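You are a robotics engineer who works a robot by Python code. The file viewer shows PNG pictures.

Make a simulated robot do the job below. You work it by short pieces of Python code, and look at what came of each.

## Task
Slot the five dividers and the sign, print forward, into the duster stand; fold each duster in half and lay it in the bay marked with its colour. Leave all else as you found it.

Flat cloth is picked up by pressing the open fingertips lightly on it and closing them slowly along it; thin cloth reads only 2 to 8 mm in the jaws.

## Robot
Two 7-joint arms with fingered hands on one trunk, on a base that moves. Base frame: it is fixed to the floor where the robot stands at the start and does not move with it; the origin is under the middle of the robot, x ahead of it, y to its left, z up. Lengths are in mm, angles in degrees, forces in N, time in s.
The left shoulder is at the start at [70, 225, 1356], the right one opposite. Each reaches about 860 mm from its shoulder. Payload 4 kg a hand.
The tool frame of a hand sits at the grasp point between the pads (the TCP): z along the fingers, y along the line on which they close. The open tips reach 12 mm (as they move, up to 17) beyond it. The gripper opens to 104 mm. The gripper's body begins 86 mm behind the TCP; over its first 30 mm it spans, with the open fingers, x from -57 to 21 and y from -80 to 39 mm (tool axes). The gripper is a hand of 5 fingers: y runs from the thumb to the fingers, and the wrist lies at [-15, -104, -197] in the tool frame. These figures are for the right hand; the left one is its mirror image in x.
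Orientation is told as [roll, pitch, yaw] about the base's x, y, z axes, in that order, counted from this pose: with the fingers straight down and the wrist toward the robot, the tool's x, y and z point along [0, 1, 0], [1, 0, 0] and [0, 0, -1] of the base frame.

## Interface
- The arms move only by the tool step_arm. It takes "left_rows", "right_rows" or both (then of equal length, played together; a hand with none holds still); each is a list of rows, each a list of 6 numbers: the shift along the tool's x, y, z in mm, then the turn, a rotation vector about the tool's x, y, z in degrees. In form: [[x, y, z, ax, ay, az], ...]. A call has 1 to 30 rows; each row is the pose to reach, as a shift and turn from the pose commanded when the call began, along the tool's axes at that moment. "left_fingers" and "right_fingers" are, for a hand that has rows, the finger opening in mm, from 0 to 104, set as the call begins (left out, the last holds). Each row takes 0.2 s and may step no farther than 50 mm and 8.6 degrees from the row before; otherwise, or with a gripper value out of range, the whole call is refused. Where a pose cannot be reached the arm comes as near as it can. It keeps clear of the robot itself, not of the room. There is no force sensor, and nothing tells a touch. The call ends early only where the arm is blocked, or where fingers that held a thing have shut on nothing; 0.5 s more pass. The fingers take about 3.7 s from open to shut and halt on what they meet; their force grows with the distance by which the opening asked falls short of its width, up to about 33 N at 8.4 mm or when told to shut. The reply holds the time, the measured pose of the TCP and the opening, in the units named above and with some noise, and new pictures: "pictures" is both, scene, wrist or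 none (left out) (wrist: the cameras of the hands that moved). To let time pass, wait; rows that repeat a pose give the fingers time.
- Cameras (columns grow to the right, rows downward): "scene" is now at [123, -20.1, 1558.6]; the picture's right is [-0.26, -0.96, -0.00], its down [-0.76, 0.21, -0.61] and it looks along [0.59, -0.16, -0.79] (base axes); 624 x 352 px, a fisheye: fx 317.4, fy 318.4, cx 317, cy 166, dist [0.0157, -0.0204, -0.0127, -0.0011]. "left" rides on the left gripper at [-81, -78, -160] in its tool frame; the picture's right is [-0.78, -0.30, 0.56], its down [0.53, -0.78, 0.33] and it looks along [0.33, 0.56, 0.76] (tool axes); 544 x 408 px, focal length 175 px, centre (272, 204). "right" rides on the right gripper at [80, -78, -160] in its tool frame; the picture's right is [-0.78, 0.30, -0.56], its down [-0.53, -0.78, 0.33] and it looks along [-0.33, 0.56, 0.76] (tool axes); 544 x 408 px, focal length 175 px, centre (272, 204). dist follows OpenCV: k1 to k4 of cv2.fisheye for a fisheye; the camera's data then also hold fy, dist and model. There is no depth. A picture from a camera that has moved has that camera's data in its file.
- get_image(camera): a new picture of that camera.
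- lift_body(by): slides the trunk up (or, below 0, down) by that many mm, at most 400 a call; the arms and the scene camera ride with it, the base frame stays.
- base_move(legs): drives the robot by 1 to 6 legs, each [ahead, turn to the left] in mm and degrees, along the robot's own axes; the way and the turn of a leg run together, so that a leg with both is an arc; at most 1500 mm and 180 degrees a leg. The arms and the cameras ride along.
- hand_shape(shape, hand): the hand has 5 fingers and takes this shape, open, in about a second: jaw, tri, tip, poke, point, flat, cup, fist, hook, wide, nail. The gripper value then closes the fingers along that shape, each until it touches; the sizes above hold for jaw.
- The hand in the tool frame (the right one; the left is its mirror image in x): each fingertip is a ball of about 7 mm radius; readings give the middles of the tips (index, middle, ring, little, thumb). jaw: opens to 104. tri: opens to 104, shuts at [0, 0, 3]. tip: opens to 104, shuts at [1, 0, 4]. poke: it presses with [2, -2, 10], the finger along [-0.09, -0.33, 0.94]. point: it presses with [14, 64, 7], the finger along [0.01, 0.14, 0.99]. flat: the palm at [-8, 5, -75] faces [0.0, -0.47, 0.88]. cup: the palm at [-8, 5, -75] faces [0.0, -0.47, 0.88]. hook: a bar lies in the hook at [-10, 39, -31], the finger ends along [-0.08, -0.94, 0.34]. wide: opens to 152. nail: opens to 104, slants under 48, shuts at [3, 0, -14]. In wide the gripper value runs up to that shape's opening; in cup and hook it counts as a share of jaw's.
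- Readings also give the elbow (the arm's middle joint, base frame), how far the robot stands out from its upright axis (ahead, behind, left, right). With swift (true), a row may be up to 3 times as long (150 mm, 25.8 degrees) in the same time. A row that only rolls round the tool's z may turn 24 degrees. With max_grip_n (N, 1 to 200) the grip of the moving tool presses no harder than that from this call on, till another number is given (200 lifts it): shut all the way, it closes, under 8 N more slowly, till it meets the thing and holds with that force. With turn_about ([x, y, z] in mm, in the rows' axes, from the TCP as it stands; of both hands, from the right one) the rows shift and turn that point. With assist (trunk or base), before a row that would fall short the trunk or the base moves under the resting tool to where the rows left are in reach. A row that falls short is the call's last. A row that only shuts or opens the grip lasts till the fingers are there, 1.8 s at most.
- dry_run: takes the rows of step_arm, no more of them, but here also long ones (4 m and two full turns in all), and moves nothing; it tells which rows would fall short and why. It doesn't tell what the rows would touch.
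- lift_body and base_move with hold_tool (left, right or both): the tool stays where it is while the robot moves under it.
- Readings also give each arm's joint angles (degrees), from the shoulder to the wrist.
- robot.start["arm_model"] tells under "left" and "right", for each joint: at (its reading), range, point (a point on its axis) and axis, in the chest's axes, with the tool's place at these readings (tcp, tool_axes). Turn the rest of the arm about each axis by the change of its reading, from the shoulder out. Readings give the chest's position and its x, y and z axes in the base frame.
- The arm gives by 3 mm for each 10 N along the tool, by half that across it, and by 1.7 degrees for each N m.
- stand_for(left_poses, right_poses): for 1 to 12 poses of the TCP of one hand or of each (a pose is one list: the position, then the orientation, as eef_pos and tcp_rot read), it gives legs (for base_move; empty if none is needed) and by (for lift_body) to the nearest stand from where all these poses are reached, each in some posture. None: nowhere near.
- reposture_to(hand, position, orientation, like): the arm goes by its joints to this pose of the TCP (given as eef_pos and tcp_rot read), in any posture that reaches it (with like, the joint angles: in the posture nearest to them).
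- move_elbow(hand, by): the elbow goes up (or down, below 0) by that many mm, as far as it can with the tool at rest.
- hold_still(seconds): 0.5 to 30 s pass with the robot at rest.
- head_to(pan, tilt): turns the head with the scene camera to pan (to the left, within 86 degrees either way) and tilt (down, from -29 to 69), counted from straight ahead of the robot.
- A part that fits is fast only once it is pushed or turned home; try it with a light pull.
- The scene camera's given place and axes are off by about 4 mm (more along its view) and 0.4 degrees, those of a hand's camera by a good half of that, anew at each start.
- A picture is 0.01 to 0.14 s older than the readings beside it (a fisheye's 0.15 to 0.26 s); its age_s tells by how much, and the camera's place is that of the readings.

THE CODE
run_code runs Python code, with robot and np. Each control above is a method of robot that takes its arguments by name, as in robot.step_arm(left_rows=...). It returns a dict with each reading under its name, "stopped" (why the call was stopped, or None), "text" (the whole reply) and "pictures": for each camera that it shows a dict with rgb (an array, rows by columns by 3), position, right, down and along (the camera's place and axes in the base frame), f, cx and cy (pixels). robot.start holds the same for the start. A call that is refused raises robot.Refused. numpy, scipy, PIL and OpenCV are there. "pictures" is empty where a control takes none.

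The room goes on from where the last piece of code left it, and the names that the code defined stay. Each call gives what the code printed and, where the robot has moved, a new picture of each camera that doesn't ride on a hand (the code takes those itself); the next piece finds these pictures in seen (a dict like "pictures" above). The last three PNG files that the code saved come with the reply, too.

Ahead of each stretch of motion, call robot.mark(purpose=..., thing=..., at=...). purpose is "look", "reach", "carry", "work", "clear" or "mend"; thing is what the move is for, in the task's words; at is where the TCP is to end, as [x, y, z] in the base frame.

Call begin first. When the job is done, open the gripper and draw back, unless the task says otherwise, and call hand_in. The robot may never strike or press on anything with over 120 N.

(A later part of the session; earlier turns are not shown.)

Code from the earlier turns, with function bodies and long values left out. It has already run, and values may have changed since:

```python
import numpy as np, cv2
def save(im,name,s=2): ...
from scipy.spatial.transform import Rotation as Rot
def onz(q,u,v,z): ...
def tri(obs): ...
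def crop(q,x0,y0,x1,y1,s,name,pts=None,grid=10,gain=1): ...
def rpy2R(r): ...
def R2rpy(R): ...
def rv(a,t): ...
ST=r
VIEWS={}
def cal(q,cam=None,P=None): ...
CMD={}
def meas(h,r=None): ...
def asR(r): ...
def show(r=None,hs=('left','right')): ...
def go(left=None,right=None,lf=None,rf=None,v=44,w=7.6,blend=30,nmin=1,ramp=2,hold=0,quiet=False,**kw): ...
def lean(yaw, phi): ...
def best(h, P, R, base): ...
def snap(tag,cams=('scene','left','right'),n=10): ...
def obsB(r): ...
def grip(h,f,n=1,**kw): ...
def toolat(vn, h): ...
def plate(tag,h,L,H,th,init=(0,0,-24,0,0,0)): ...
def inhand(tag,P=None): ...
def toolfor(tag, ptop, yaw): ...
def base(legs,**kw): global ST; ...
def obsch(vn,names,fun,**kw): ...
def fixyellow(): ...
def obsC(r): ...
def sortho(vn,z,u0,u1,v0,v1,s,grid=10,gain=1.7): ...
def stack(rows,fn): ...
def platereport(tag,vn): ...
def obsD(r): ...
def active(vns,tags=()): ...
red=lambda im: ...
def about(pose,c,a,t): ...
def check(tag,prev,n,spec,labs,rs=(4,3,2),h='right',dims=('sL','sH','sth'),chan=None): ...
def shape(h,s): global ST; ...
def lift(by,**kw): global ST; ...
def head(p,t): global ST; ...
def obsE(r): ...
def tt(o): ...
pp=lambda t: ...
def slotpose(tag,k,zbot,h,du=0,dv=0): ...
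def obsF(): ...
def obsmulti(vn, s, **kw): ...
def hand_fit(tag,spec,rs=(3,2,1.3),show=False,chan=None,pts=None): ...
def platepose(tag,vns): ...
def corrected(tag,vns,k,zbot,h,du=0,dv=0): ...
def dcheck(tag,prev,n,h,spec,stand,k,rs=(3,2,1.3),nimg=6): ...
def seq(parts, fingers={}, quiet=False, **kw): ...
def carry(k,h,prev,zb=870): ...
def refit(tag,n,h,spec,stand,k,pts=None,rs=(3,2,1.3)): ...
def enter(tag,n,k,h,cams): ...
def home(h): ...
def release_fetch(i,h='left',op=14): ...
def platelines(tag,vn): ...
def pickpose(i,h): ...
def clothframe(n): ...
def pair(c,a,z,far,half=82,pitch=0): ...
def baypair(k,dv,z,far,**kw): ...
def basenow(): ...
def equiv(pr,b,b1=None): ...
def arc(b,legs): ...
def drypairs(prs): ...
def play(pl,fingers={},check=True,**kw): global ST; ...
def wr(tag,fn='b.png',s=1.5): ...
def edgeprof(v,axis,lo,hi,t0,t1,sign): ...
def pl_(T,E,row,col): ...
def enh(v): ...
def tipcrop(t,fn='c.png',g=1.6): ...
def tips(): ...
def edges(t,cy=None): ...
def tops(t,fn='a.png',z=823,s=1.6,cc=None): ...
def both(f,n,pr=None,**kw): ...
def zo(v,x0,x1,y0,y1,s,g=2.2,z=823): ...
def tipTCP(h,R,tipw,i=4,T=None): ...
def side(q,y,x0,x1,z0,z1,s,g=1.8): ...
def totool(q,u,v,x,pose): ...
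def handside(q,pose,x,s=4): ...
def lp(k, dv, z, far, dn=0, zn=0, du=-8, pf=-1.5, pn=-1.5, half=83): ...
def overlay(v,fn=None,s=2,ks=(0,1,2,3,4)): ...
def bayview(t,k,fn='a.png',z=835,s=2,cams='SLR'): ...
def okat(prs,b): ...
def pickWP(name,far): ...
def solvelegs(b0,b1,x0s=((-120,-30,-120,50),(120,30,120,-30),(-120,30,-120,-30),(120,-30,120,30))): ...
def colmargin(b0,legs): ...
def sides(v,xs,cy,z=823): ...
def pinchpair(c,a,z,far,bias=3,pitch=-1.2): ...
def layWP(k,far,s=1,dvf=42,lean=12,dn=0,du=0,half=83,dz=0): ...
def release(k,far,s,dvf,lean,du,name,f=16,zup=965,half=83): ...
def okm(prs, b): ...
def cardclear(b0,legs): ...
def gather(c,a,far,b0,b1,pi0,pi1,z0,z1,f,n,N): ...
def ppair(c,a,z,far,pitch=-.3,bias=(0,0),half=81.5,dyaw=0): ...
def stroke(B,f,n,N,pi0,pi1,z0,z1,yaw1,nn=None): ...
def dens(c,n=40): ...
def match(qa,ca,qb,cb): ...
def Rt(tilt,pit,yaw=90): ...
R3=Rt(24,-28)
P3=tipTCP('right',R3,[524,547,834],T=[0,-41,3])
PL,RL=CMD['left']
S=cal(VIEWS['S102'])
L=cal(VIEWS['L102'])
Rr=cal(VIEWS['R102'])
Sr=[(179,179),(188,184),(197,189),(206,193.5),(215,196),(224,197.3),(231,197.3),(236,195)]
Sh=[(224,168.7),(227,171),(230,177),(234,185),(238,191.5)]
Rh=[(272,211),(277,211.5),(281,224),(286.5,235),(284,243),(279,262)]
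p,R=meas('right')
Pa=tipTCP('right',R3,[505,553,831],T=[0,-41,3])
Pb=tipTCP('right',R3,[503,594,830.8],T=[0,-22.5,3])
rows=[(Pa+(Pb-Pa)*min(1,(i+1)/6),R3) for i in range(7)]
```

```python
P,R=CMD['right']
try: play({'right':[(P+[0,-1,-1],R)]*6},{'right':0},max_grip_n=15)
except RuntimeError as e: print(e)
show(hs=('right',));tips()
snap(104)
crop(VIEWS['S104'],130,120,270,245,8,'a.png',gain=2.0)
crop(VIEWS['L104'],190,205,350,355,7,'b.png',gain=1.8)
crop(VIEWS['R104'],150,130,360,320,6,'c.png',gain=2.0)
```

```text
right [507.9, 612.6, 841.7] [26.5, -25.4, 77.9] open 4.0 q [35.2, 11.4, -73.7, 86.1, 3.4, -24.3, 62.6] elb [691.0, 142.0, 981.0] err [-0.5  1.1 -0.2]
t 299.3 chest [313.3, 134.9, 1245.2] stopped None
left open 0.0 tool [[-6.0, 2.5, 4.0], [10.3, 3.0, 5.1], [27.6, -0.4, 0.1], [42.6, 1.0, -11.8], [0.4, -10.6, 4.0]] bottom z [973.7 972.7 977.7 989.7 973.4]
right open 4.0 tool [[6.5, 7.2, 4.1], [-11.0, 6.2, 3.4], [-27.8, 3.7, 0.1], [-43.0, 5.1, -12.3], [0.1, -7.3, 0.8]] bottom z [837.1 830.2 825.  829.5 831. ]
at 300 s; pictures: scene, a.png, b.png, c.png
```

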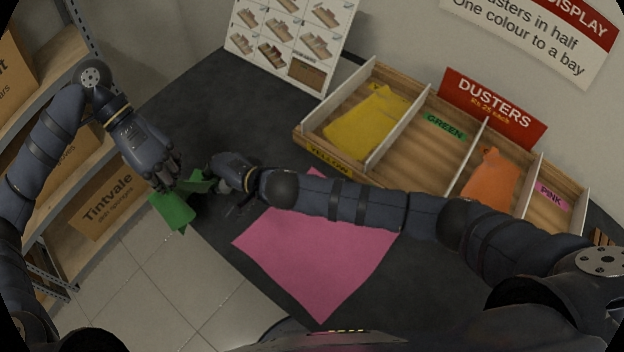

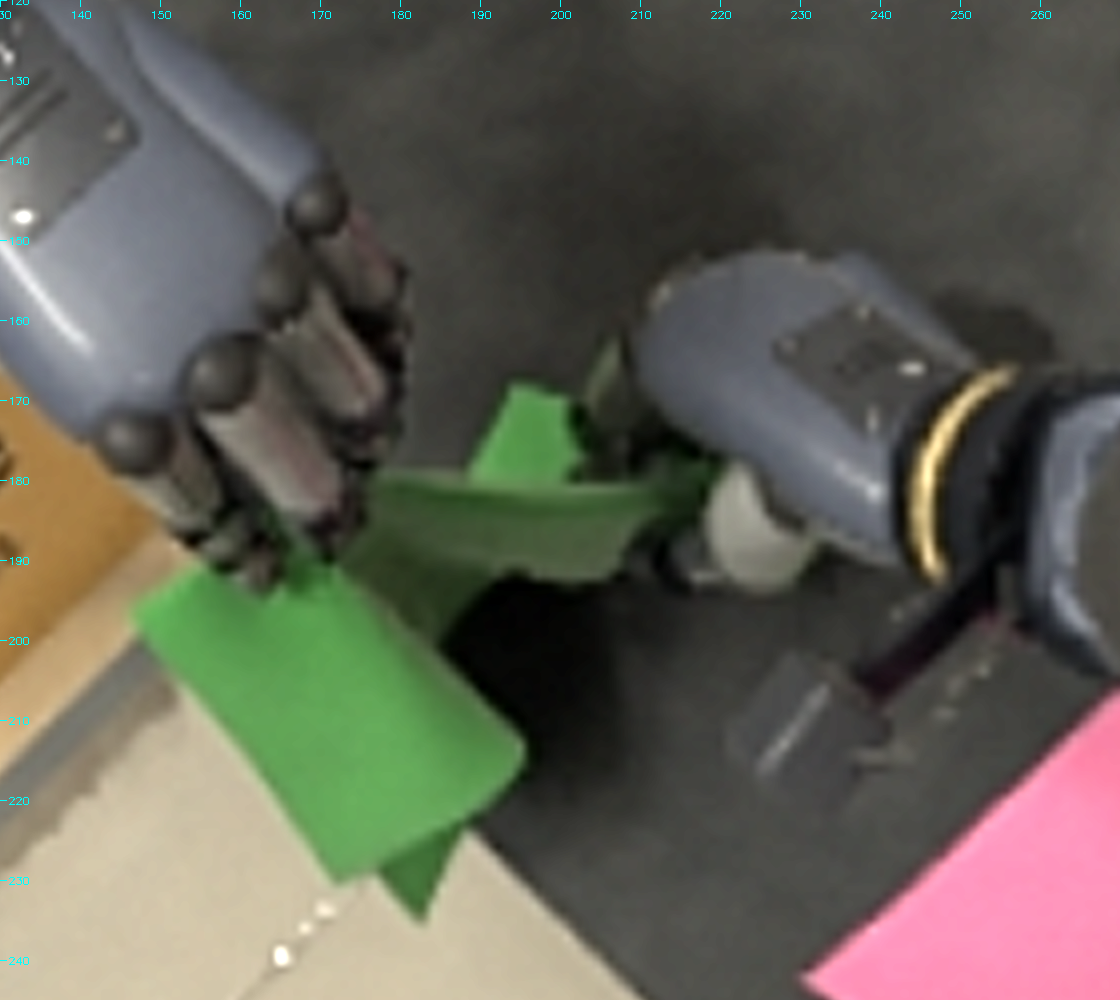

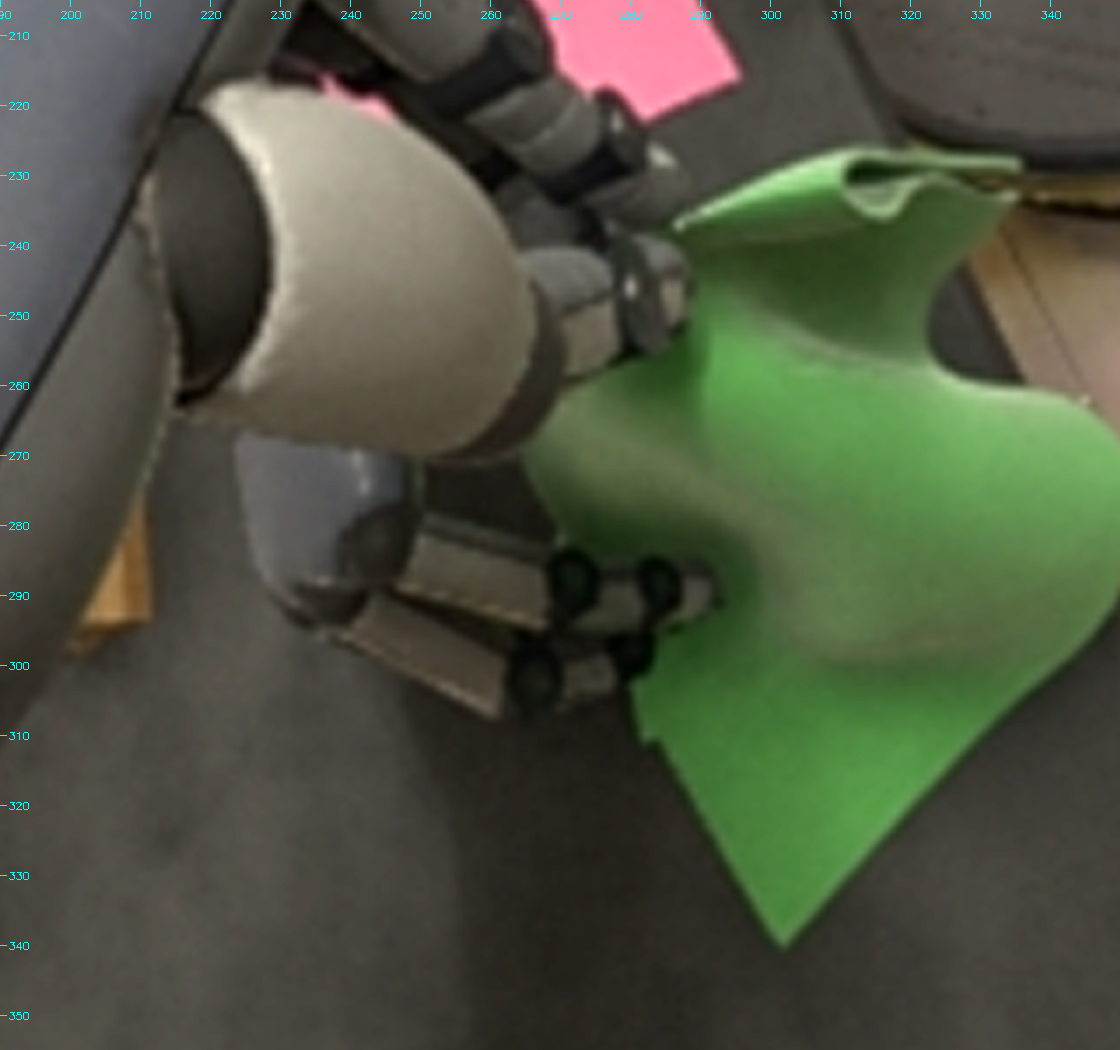

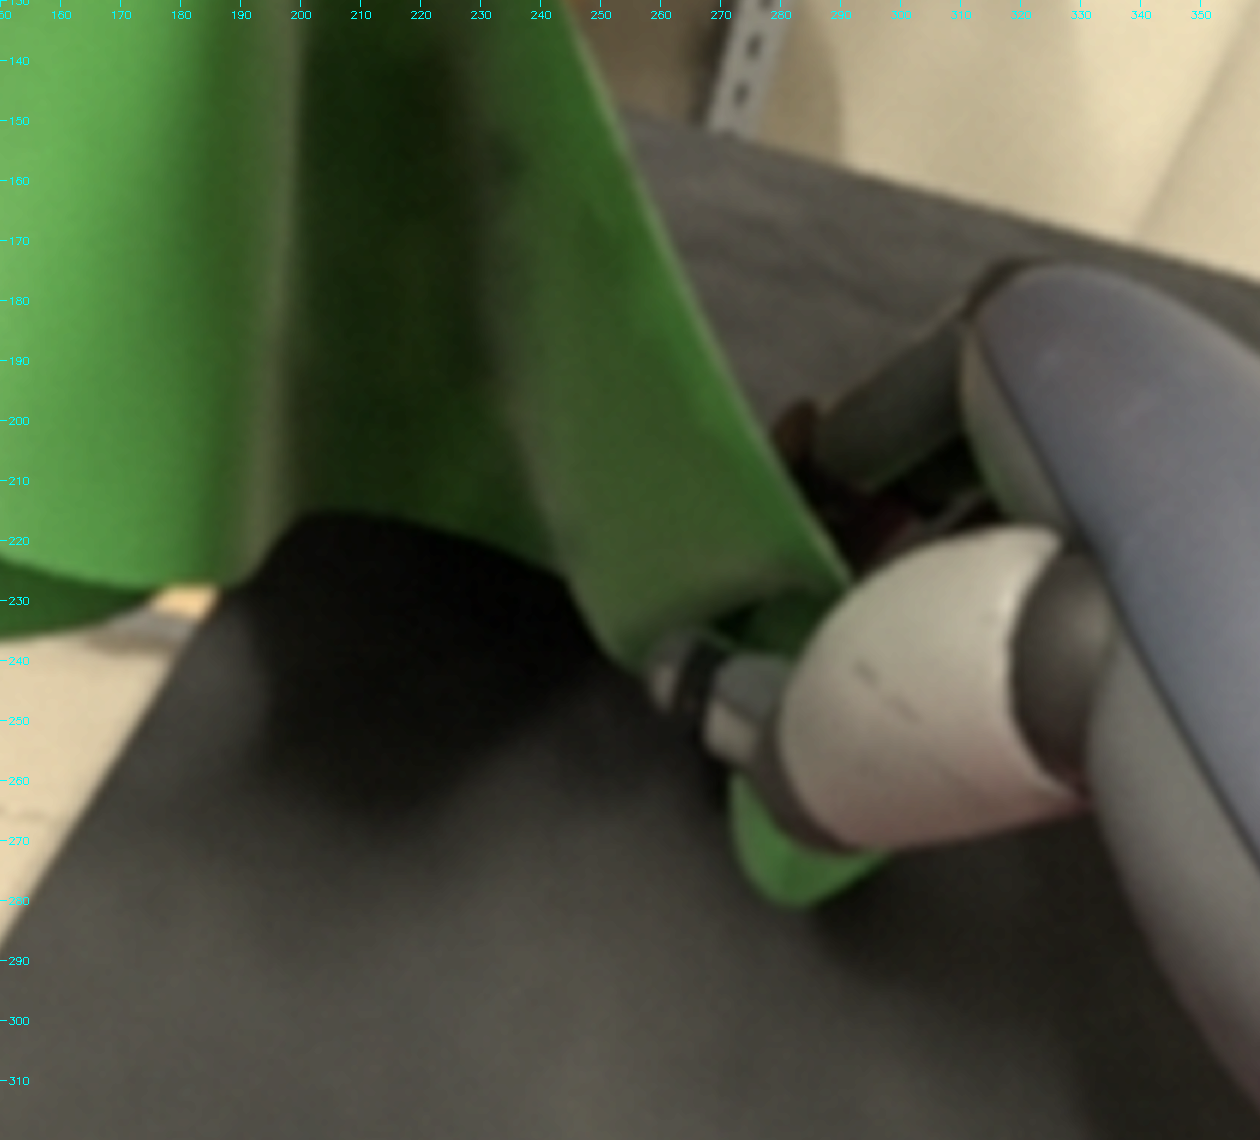

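```python
PL,RL=CMD['left'];RLs=rpy2R((0,0,-90))@rv([1,0,0],-1.5)
Lw=[(np.array([428,590,983.]),RL),(np.array([440,590,990.]),RL),(np.array([450,590,1003.]),RLs)]
Rw=[(np.array([526,607,861.]),Rt(20,-24)),(np.array([579,598,916.]),Rt(8,-12)),(np.array([607,590,1000.]),Rt(0,-1.5))]
robot.mark(purpose='mend',thing='green duster',at=[607,590,1000])
go(left=Lw,right=Rw,v=13,w=3,ramp=3,blend=20)
tips()
snap(105);wr(105)
crop(VIEWS['S105'],130,90,290,245,7,'a.png',gain=2.0)
```

```text
left [450.2, 591.8, 1002.5] [0.1, -1.6, -89.8] open 0.0 q [58.8, 48.1, -54.9, 97.3, 110.5, -103.5, -86.9] elb [164.0, 649.0, 1136.0] err [ 0.2  1.8 -0.5]
right [606.5, 591.2, 1000.1] [-0.1, -1.5, 89.9] open 0.0 q [78.2, 14.7, -84.8, 95.1, 54.1, -63.0, 41.9] elb [789.0, 221.0, 1182.0] err [-0.5  1.2  0.1]
t 303.7 chest [313.5, 134.9, 1246.0] stopped None
left open 0.0 tool [[-6.0, 2.5, 4.0], [10.3, 3.0, 5.1], [27.6, -0.4, 0.1], [42.6, 1.0, -11.8], [0.4, -10.6, 4.0]] bottom z [ 991.6  990.5  995.4 1007.4  991.2]
right open 0.0 tool [[8.0, 5.2, 4.1], [-12.0, 4.2, 3.6], [-27.6, 0.0, 1.5], [-42.6, 2.4, -12.2], [1.2, -7.1, 1.2]] bottom z [ 989.1  989.6  991.6 1005.4  991.7]
at 304 s; pictures: scene, b.png, a.png
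```

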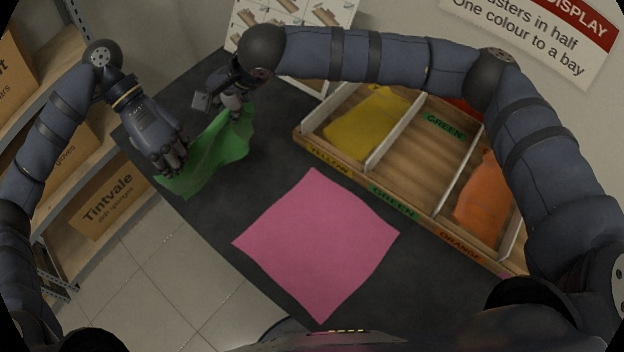

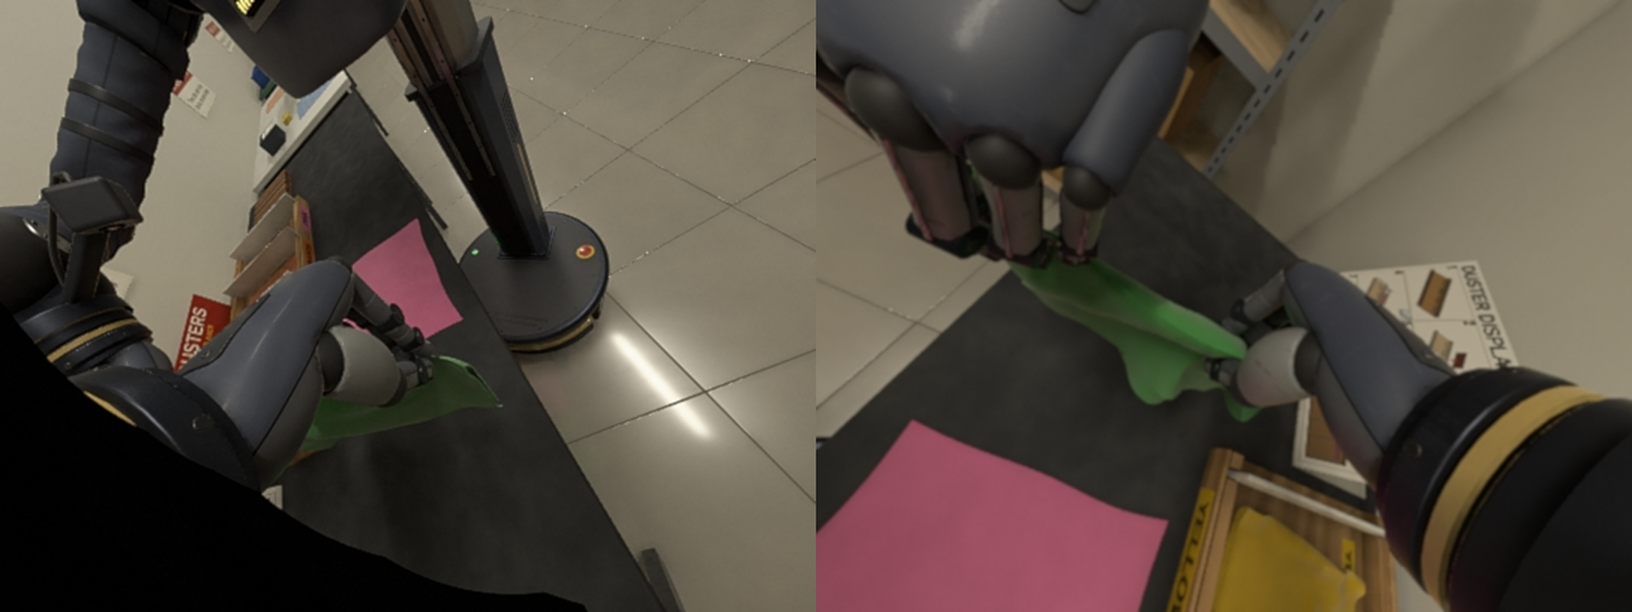

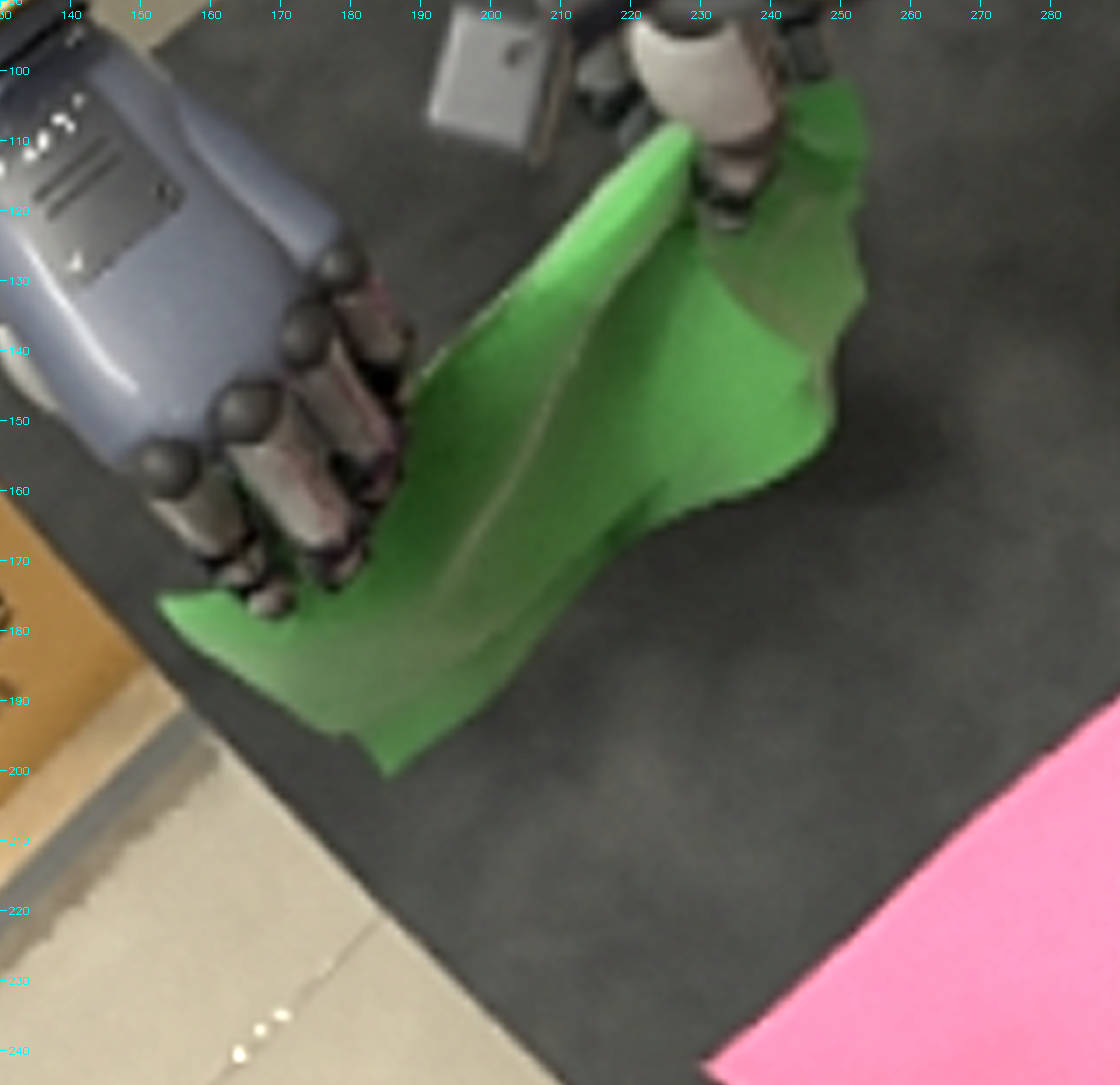

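```python
crop(VIEWS['S105'],200,90,270,180,12,'a.png',gain=2.4)
crop(VIEWS['L105'],180,215,345,325,8,'b.png',gain=2.2)
crop(VIEWS['R105'],120,160,310,295,7,'c.png',gain=2.4)
```

```text
at 304 s; pictures: a.png, b.png, c.png
```

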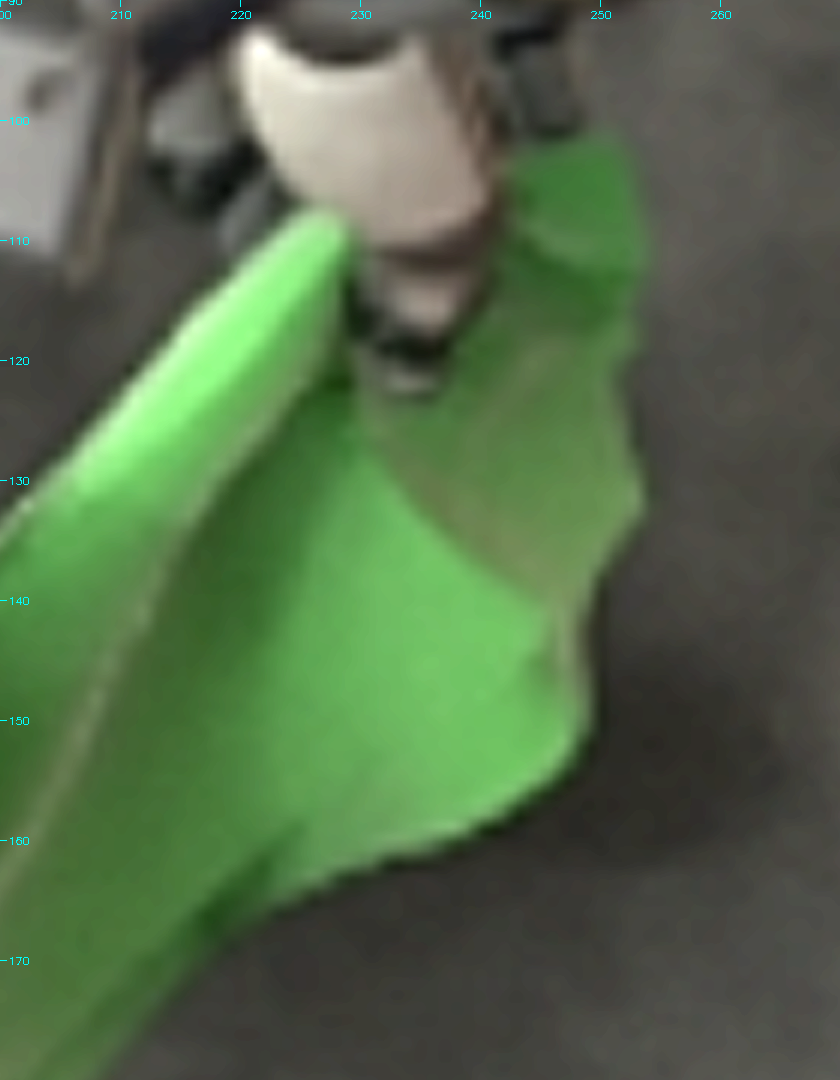

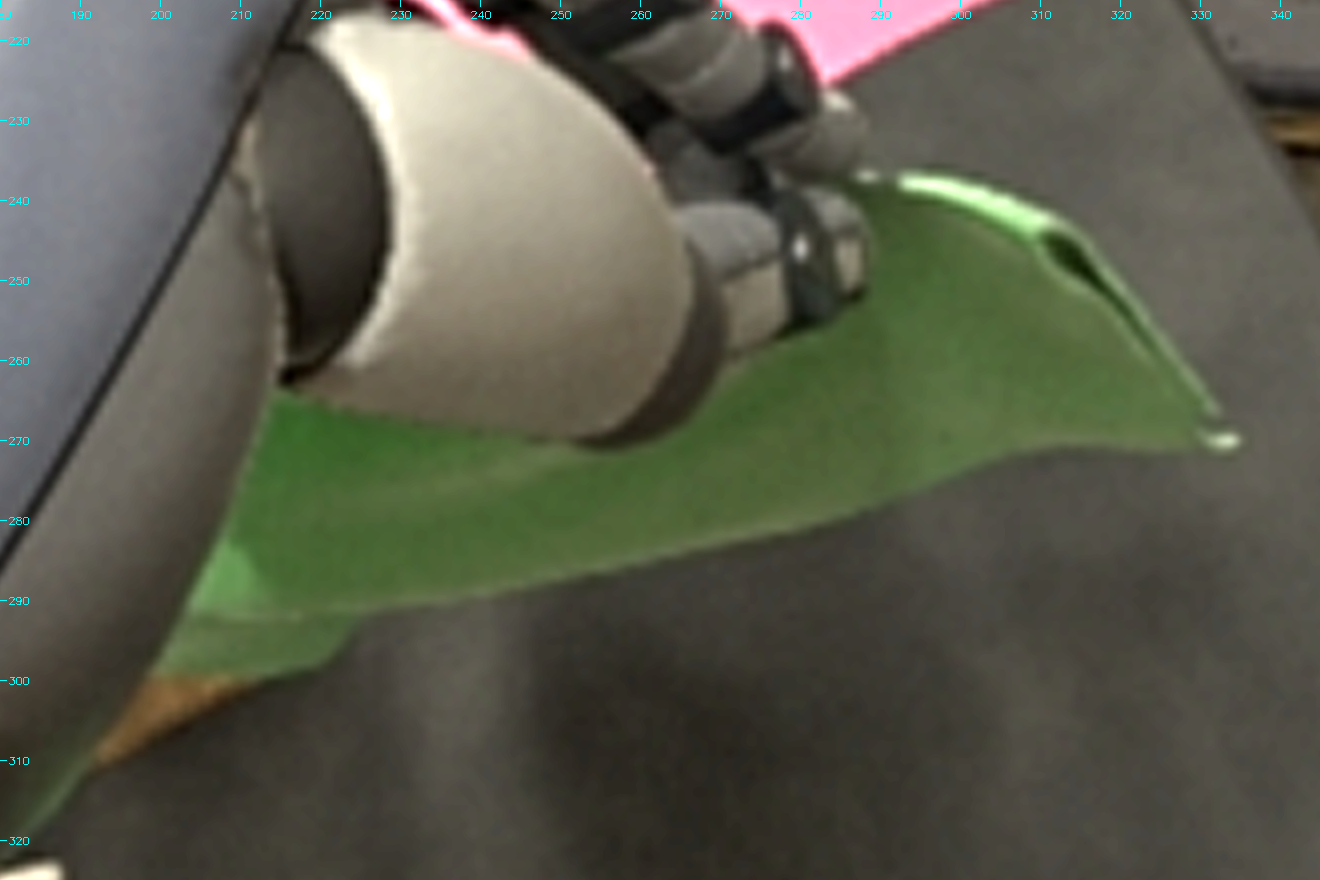

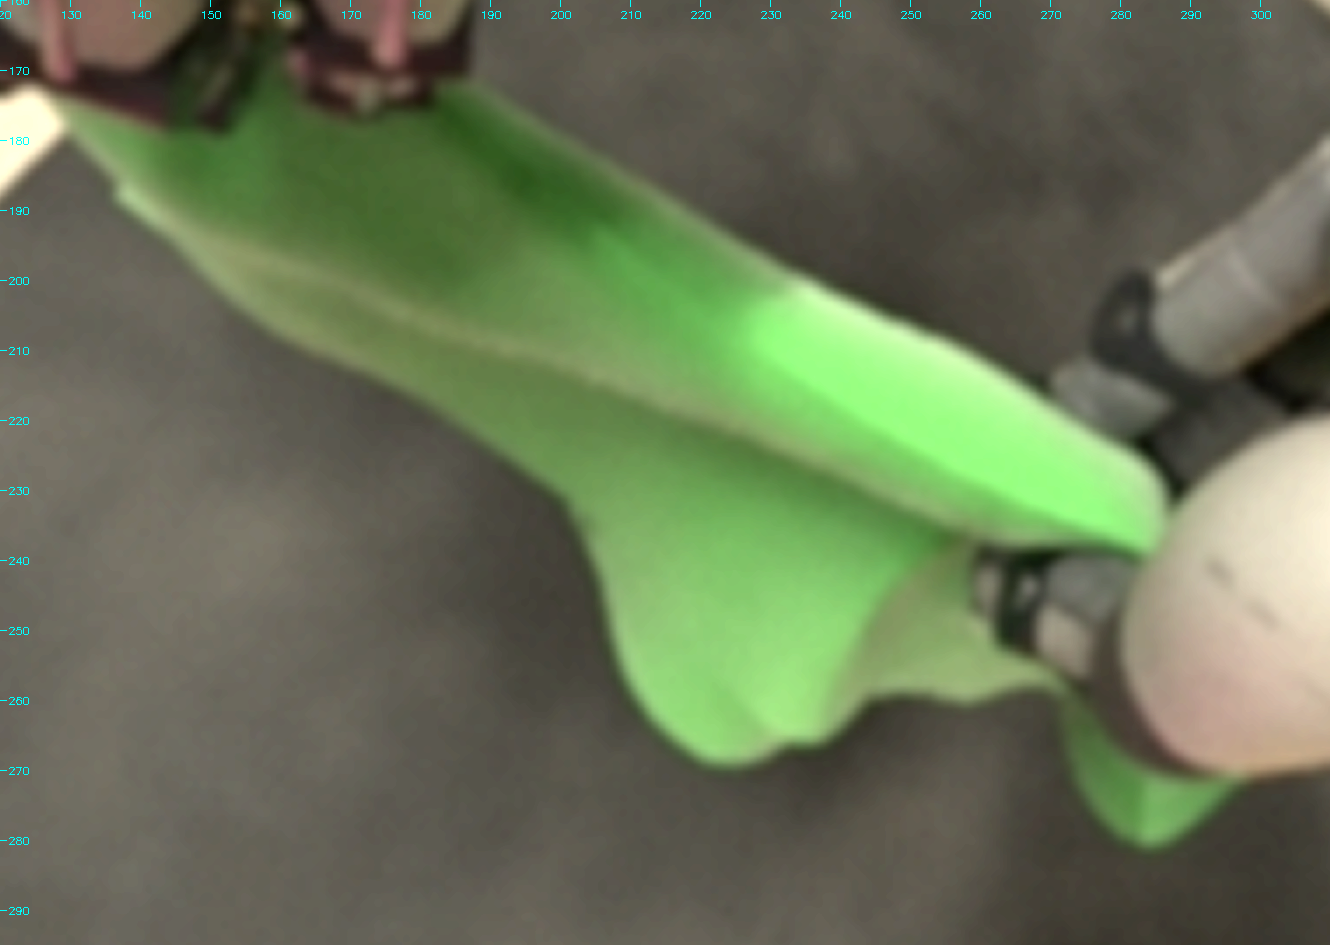

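```python
def layG(tilt=-12,half=81,dvn=46,dvf=31,lean=13,du=-2):
    out=[]
    for dv,z,x,dzf in((-125,1062,0,-12),(-125,998,0,-14),(-87,966,0,-14),(-30,917,.3,-10),(10,863,.75,-2),(None,849.5,1,1)):
        if dv is None: w=lp(2,dvf,z+dzf,'right',dn=dvn-dvf,zn=-dzf,du=du,pf=-1.5-x*lean,pn=-1.5+x*lean,half=half)
        else: w=lp(2,dv-10*x,z+dzf,'right',dn=13*x,zn=-dzf,du=du,pf=-1.5-x*lean,pn=-1.5+x*lean,half=half)
        w['right']=(w['right'][0],rv([0,1,0],tilt)@w['right'][1]);out.append(w)
    return out
W=layG()
for w in W: print({h:(w[h][0].round(0).tolist(),np.round(R2rpy(w[h][1]),0).tolist()) for h in w},np.linalg.norm(w['left'][0]-w['right'][0]).round(1))
b0=basenow();print(b0)
for legs in ([[116,-22]],[[110,-27]],[[105,-32]]):
    B2=arc(b0,legs);print(legs,np.round(B2,0),okat(W,B2),okm(W,B2),colmargin(b0,legs));e=equiv(W[0],B2);print({h:(e[h][0].round(0).tolist(),np.round(R2rpy(e[h][1]),0).tolist()) for h in e})
```

```text
{'left': ([820.0, 150.0, 1062.0], [-0.0, -1.0, -89.0]), 'right': ([982.0, 152.0, 1050.0], [-12.0, -1.0, 91.0])} 162.4
{'left': ([820.0, 150.0, 998.0], [-0.0, -1.0, -89.0]), 'right': ([982.0, 152.0, 984.0], [-12.0, -1.0, 91.0])} 162.6
{'left': ([820.0, 188.0, 966.0], [-0.0, -1.0, -89.0]), 'right': ([982.0, 190.0, 952.0], [-12.0, -1.0, 91.0])} 162.6
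{'left': ([820.0, 246.0, 917.0], [0.0, 2.0, -89.0]), 'right': ([982.0, 244.0, 907.0], [-12.0, -5.0, 92.0])} 162.4
{'left': ([819.0, 288.0, 863.0], [0.0, 8.0, -89.0]), 'right': ([981.0, 279.0, 861.0], [-12.0, -11.0, 93.0])} 162.3
{'left': ([819.0, 321.0, 850.0], [0.0, 12.0, -89.0]), 'right': ([981.0, 308.0, 850.0], [-12.0, -14.0, 94.0])} 162.7
(313.5, 134.9, np.float64(47.02212710442971), 1246.0)
[[116, -22]] [ 407.  203.   25. 1246.] True 8 20
{'left': ([717.0, 241.0, 1062.0], [-0.0, -1.0, -67.0]), 'right': ([866.0, 303.0, 1050.0], [-12.0, -1.0, 113.0])}
[[110, -27]] [ 404.  195.   20. 1246.] True 22 34
{'left': ([704.0, 284.0, 1062.0], [0.0, -1.0, -62.0]), 'right': ([848.0, 359.0, 1050.0], [-12.0, -1.0, 118.0])}
[[105, -32]] [ 402.  188.   15. 1246.] True 26 48
{'left': ([688.0, 324.0, 1062.0], [0.0, -1.0, -57.0]), 'right': ([825.0, 411.0, 1050.0], [-12.0, -1.0, 123.0])}
at 304 s; pictures: scene
```

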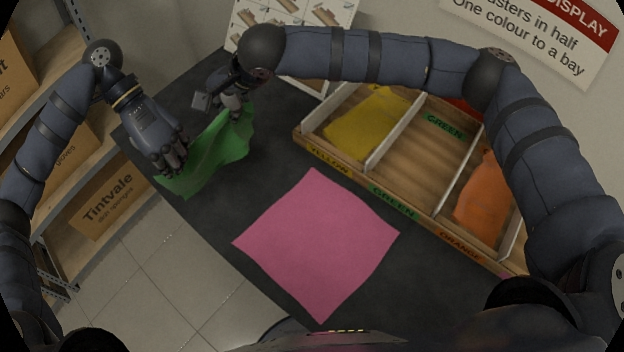

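```python
legs=[[105,-32]];B2=arc(b0,legs);e=equiv(W[0],B2)
from scipy.spatial.transform import Slerp
def mixR(A,B,t): return Slerp([0,1],Rot.from_matrix([A,B]))(t).as_matrix()
def mixpair(a,b,t,tz=None):
    # rigid interpolation of a two-hand pose
    ca=(a['left'][0]+a['right'][0])/2;cb=(b['left'][0]+b['right'][0])/2
    da=a['right'][0]-a['left'][0];db=b['right'][0]-b['left'][0]
    d=da+(db-da)*t;d*=(np.linalg.norm(da)*(1-t)+np.linalg.norm(db)*t)/np.linalg.norm(d)
    c_=ca+(cb-ca)*t
    if tz is not None:c_[2]=ca[2]+(cb[2]-ca[2])*tz
    return {h:(c_+s*d/2,mixR(a[h][1],b[h][1],t)) for h,s in(('left',-1),('right',1))}
wp=[mixpair(CMD,e,.25,.8),mixpair(CMD,e,.6,1),e]
robot.mark(purpose='carry',thing='green duster',at=W[-1]['right'][0].round(0).tolist())
go(left=[w['left'] for w in wp],right=[w['right'] for w in wp],v=24,w=4,ramp=4,blend=40)
print(cardclear(basenow(),legs))
snap(106);wr(106);save(VIEWS['S106']['rgb'],'a.png',2.4)
```

```text
left [688.5, 325.2, 1062.3] [0.3, -1.4, -57.7] open 0.0 q [71.6, 6.6, -67.5, 97.2, 86.2, -75.3, -20.3] elb [397.0, 583.0, 1149.0] err [0.4 0.9 0.3]
right [824.2, 412.1, 1049.8] [-12.1, -1.3, 122.7] open 0.0 q [78.2, 56.1, -74.9, 102.5, 96.2, -58.2, -37.1] elb [852.0, -3.0, 1210.0] err [-0.5  0.8 -0.2]
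t 308.5 chest [313.7, 134.6, 1246.1] stopped None
122
at 309 s; pictures: scene, b.png, a.png
```

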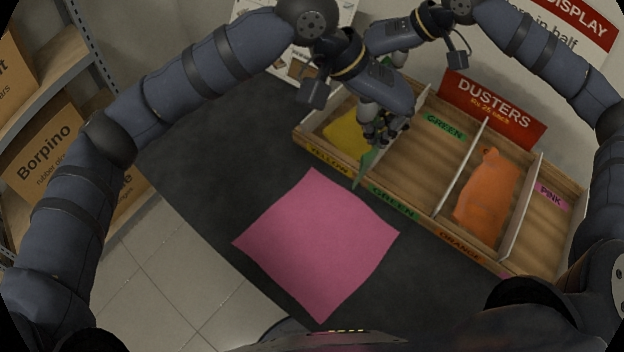

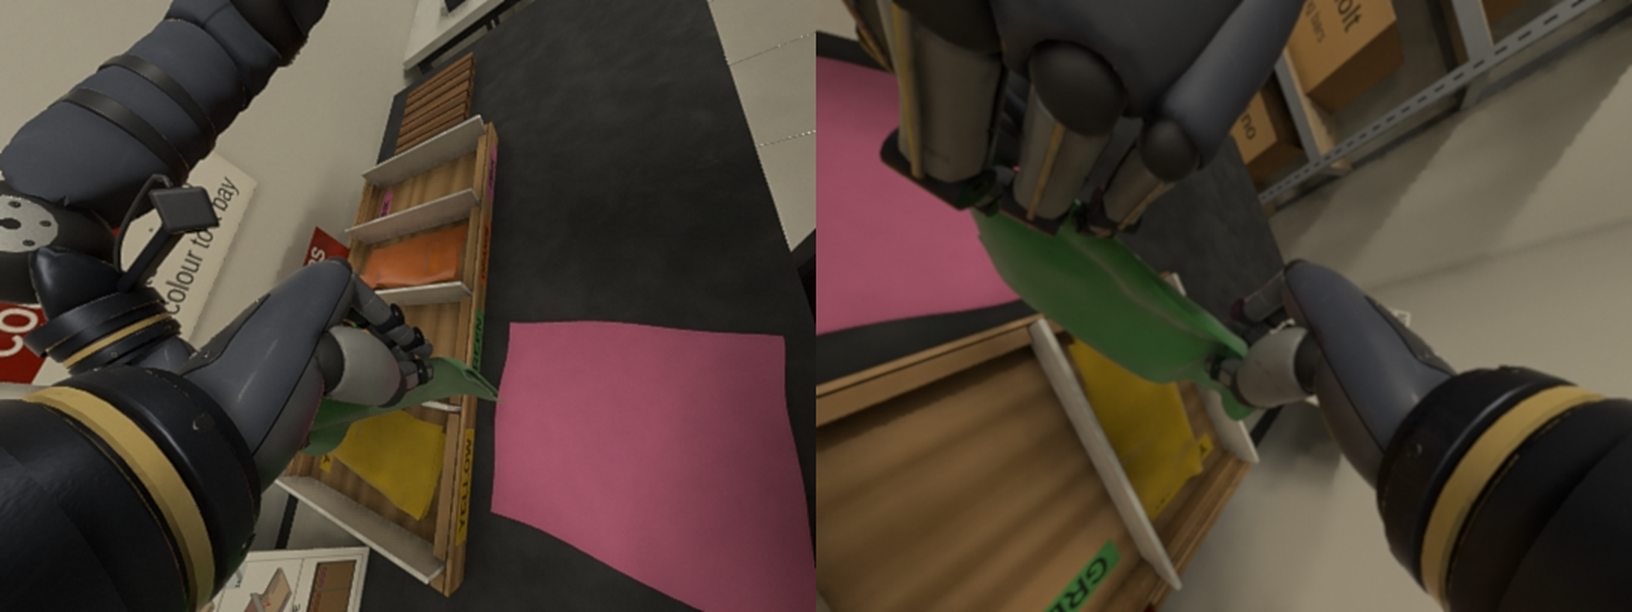

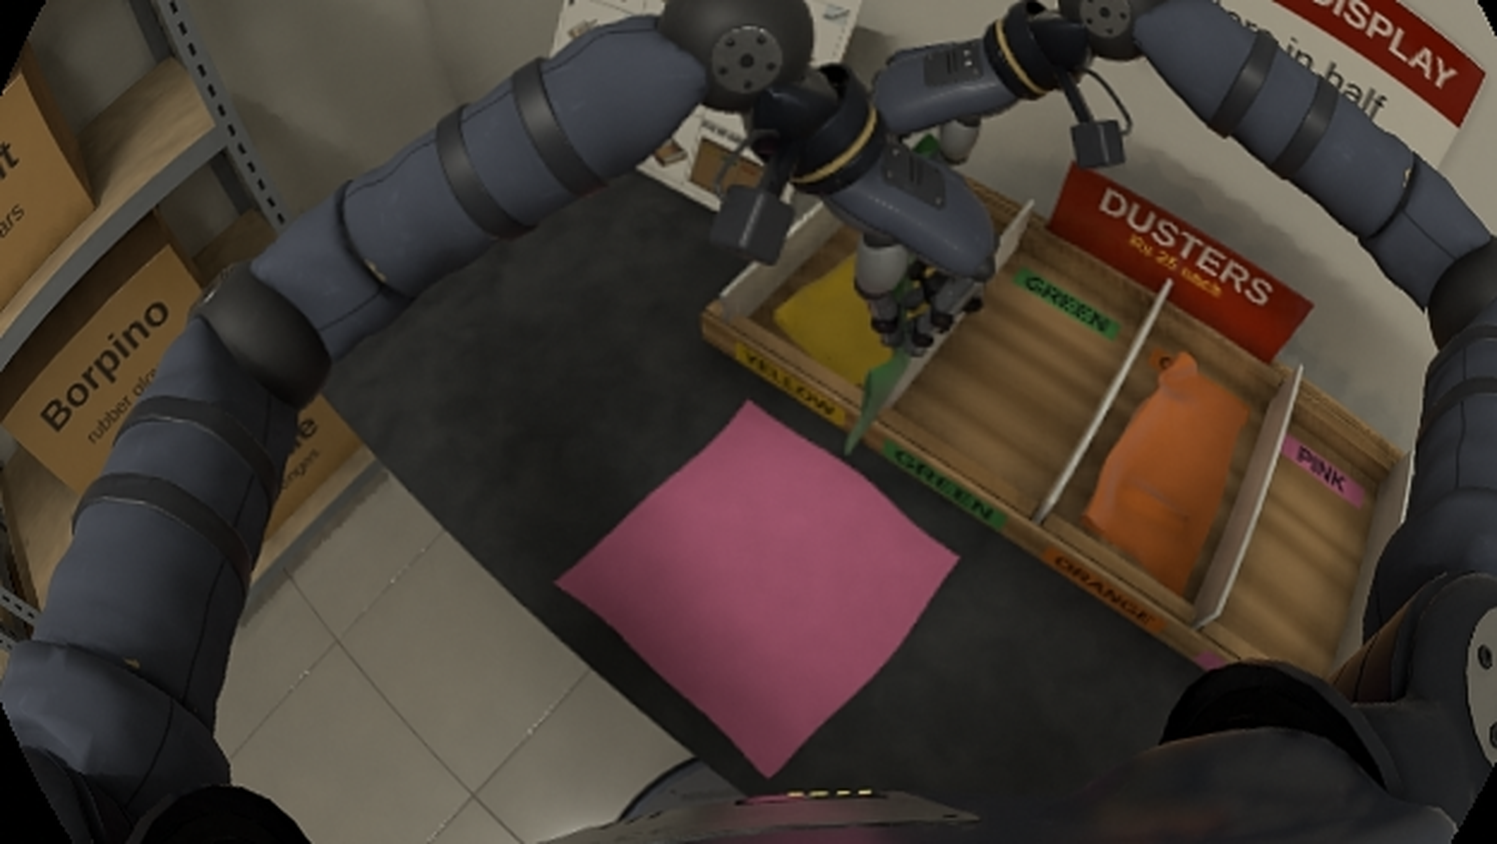

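```python
base(legs)
print(basenow(),{h:(CMD[h][0]-W[0][h][0]).round(1) for h in CMD})
snap(107);wr(107);overlay('S107','a.png',s=2.4)
```

```text
base [402.9, 189.5, 14.6] None
left [821.4, 149.5, 1063.0] [0.3, -1.5, -90.1] open 0.0 q [72.4, 7.0, -68.3, 97.2, 87.1, -74.4, -20.2] elb [715.0, 524.0, 1153.0] err [0. 0. 0.]
right [982.5, 149.2, 1050.9] [-12.2, -1.2, 90.3] open 0.0 q [80.2, 56.3, -77.3, 102.4, 97.2, -57.2, -37.3] elb [784.0, -218.0, 1216.0] err [0. 0. 0.]
t 310.7 chest [402.7, 189.4, 1245.5] stopped None
(402.7, 189.4, np.float64(14.525416465768425), 1245.5) {'left': array([ 1. , -0.9,  1. ]), 'right': array([ 0.1, -2.6,  0.9])}
at 312 s; pictures: scene, b.png, a.png
```

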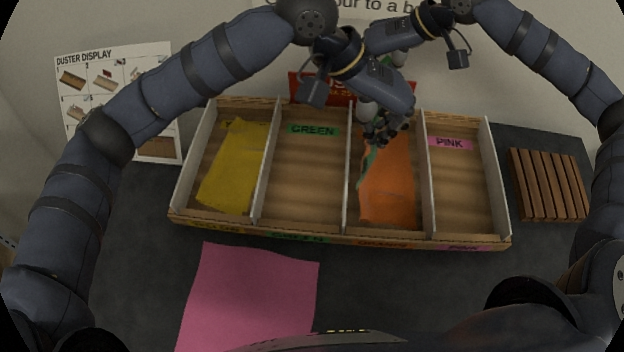

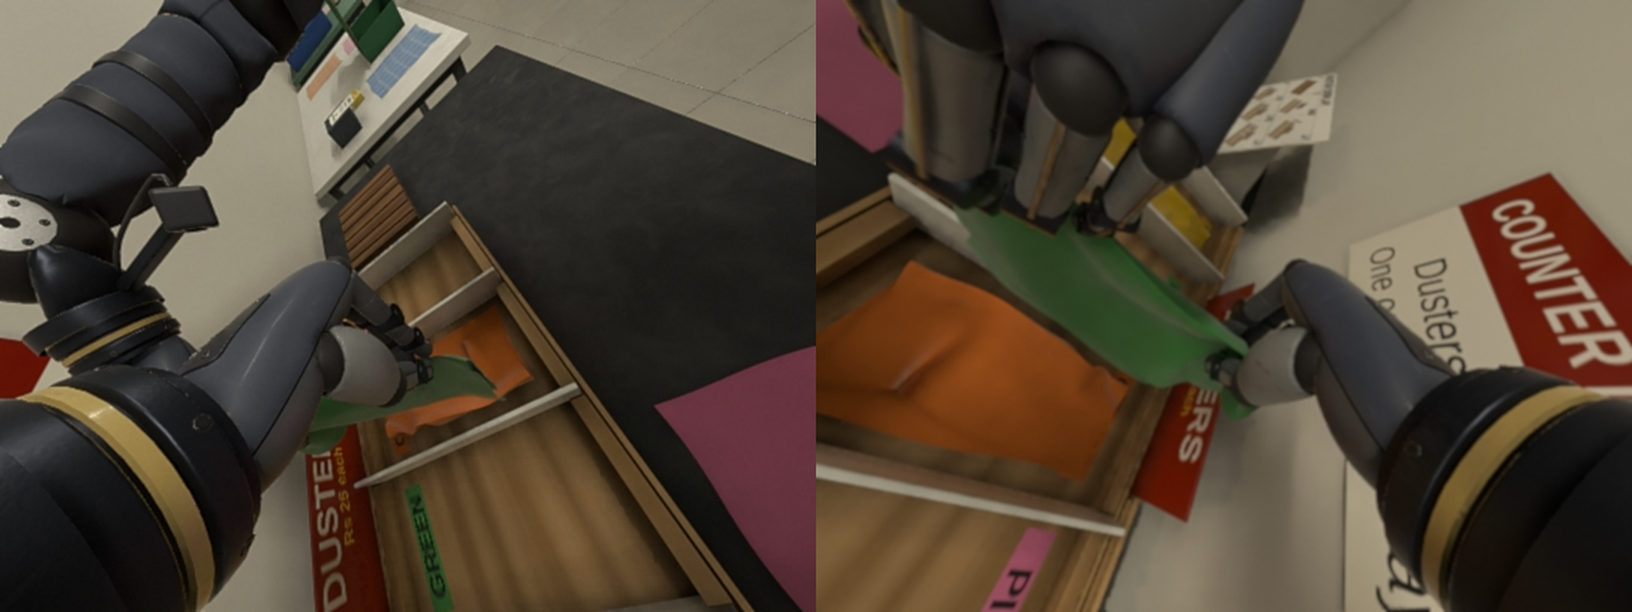

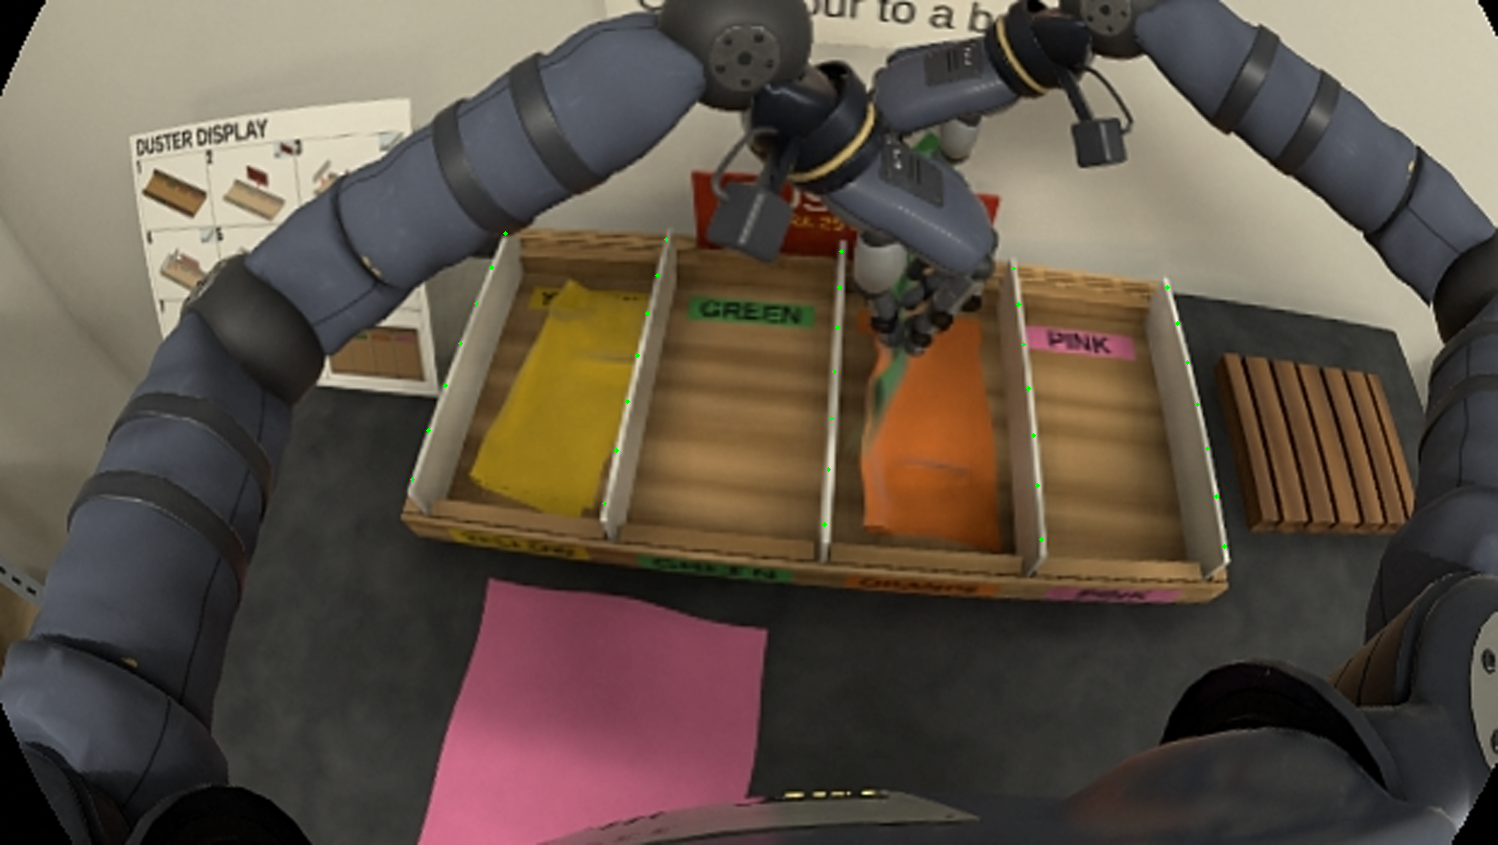

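```python
S=cal(VIEWS['S107']);L=cal(VIEWS['L107']);Rr=cal(VIEWS['R107'])
crop(VIEWS['S107'],335,120,415,215,10,'a.png',gain=1.8);crop(VIEWS['L107'],270,220,360,290,12,'b.png',gain=2)
print(tri([(S,359,189),(L,333,265)]))
```

```text
(array([819.1, 164.2, 901.2]), [[-1.8, 0.6], [-1.7, -1.6]])
at 312 s; pictures: a.png, b.png
```

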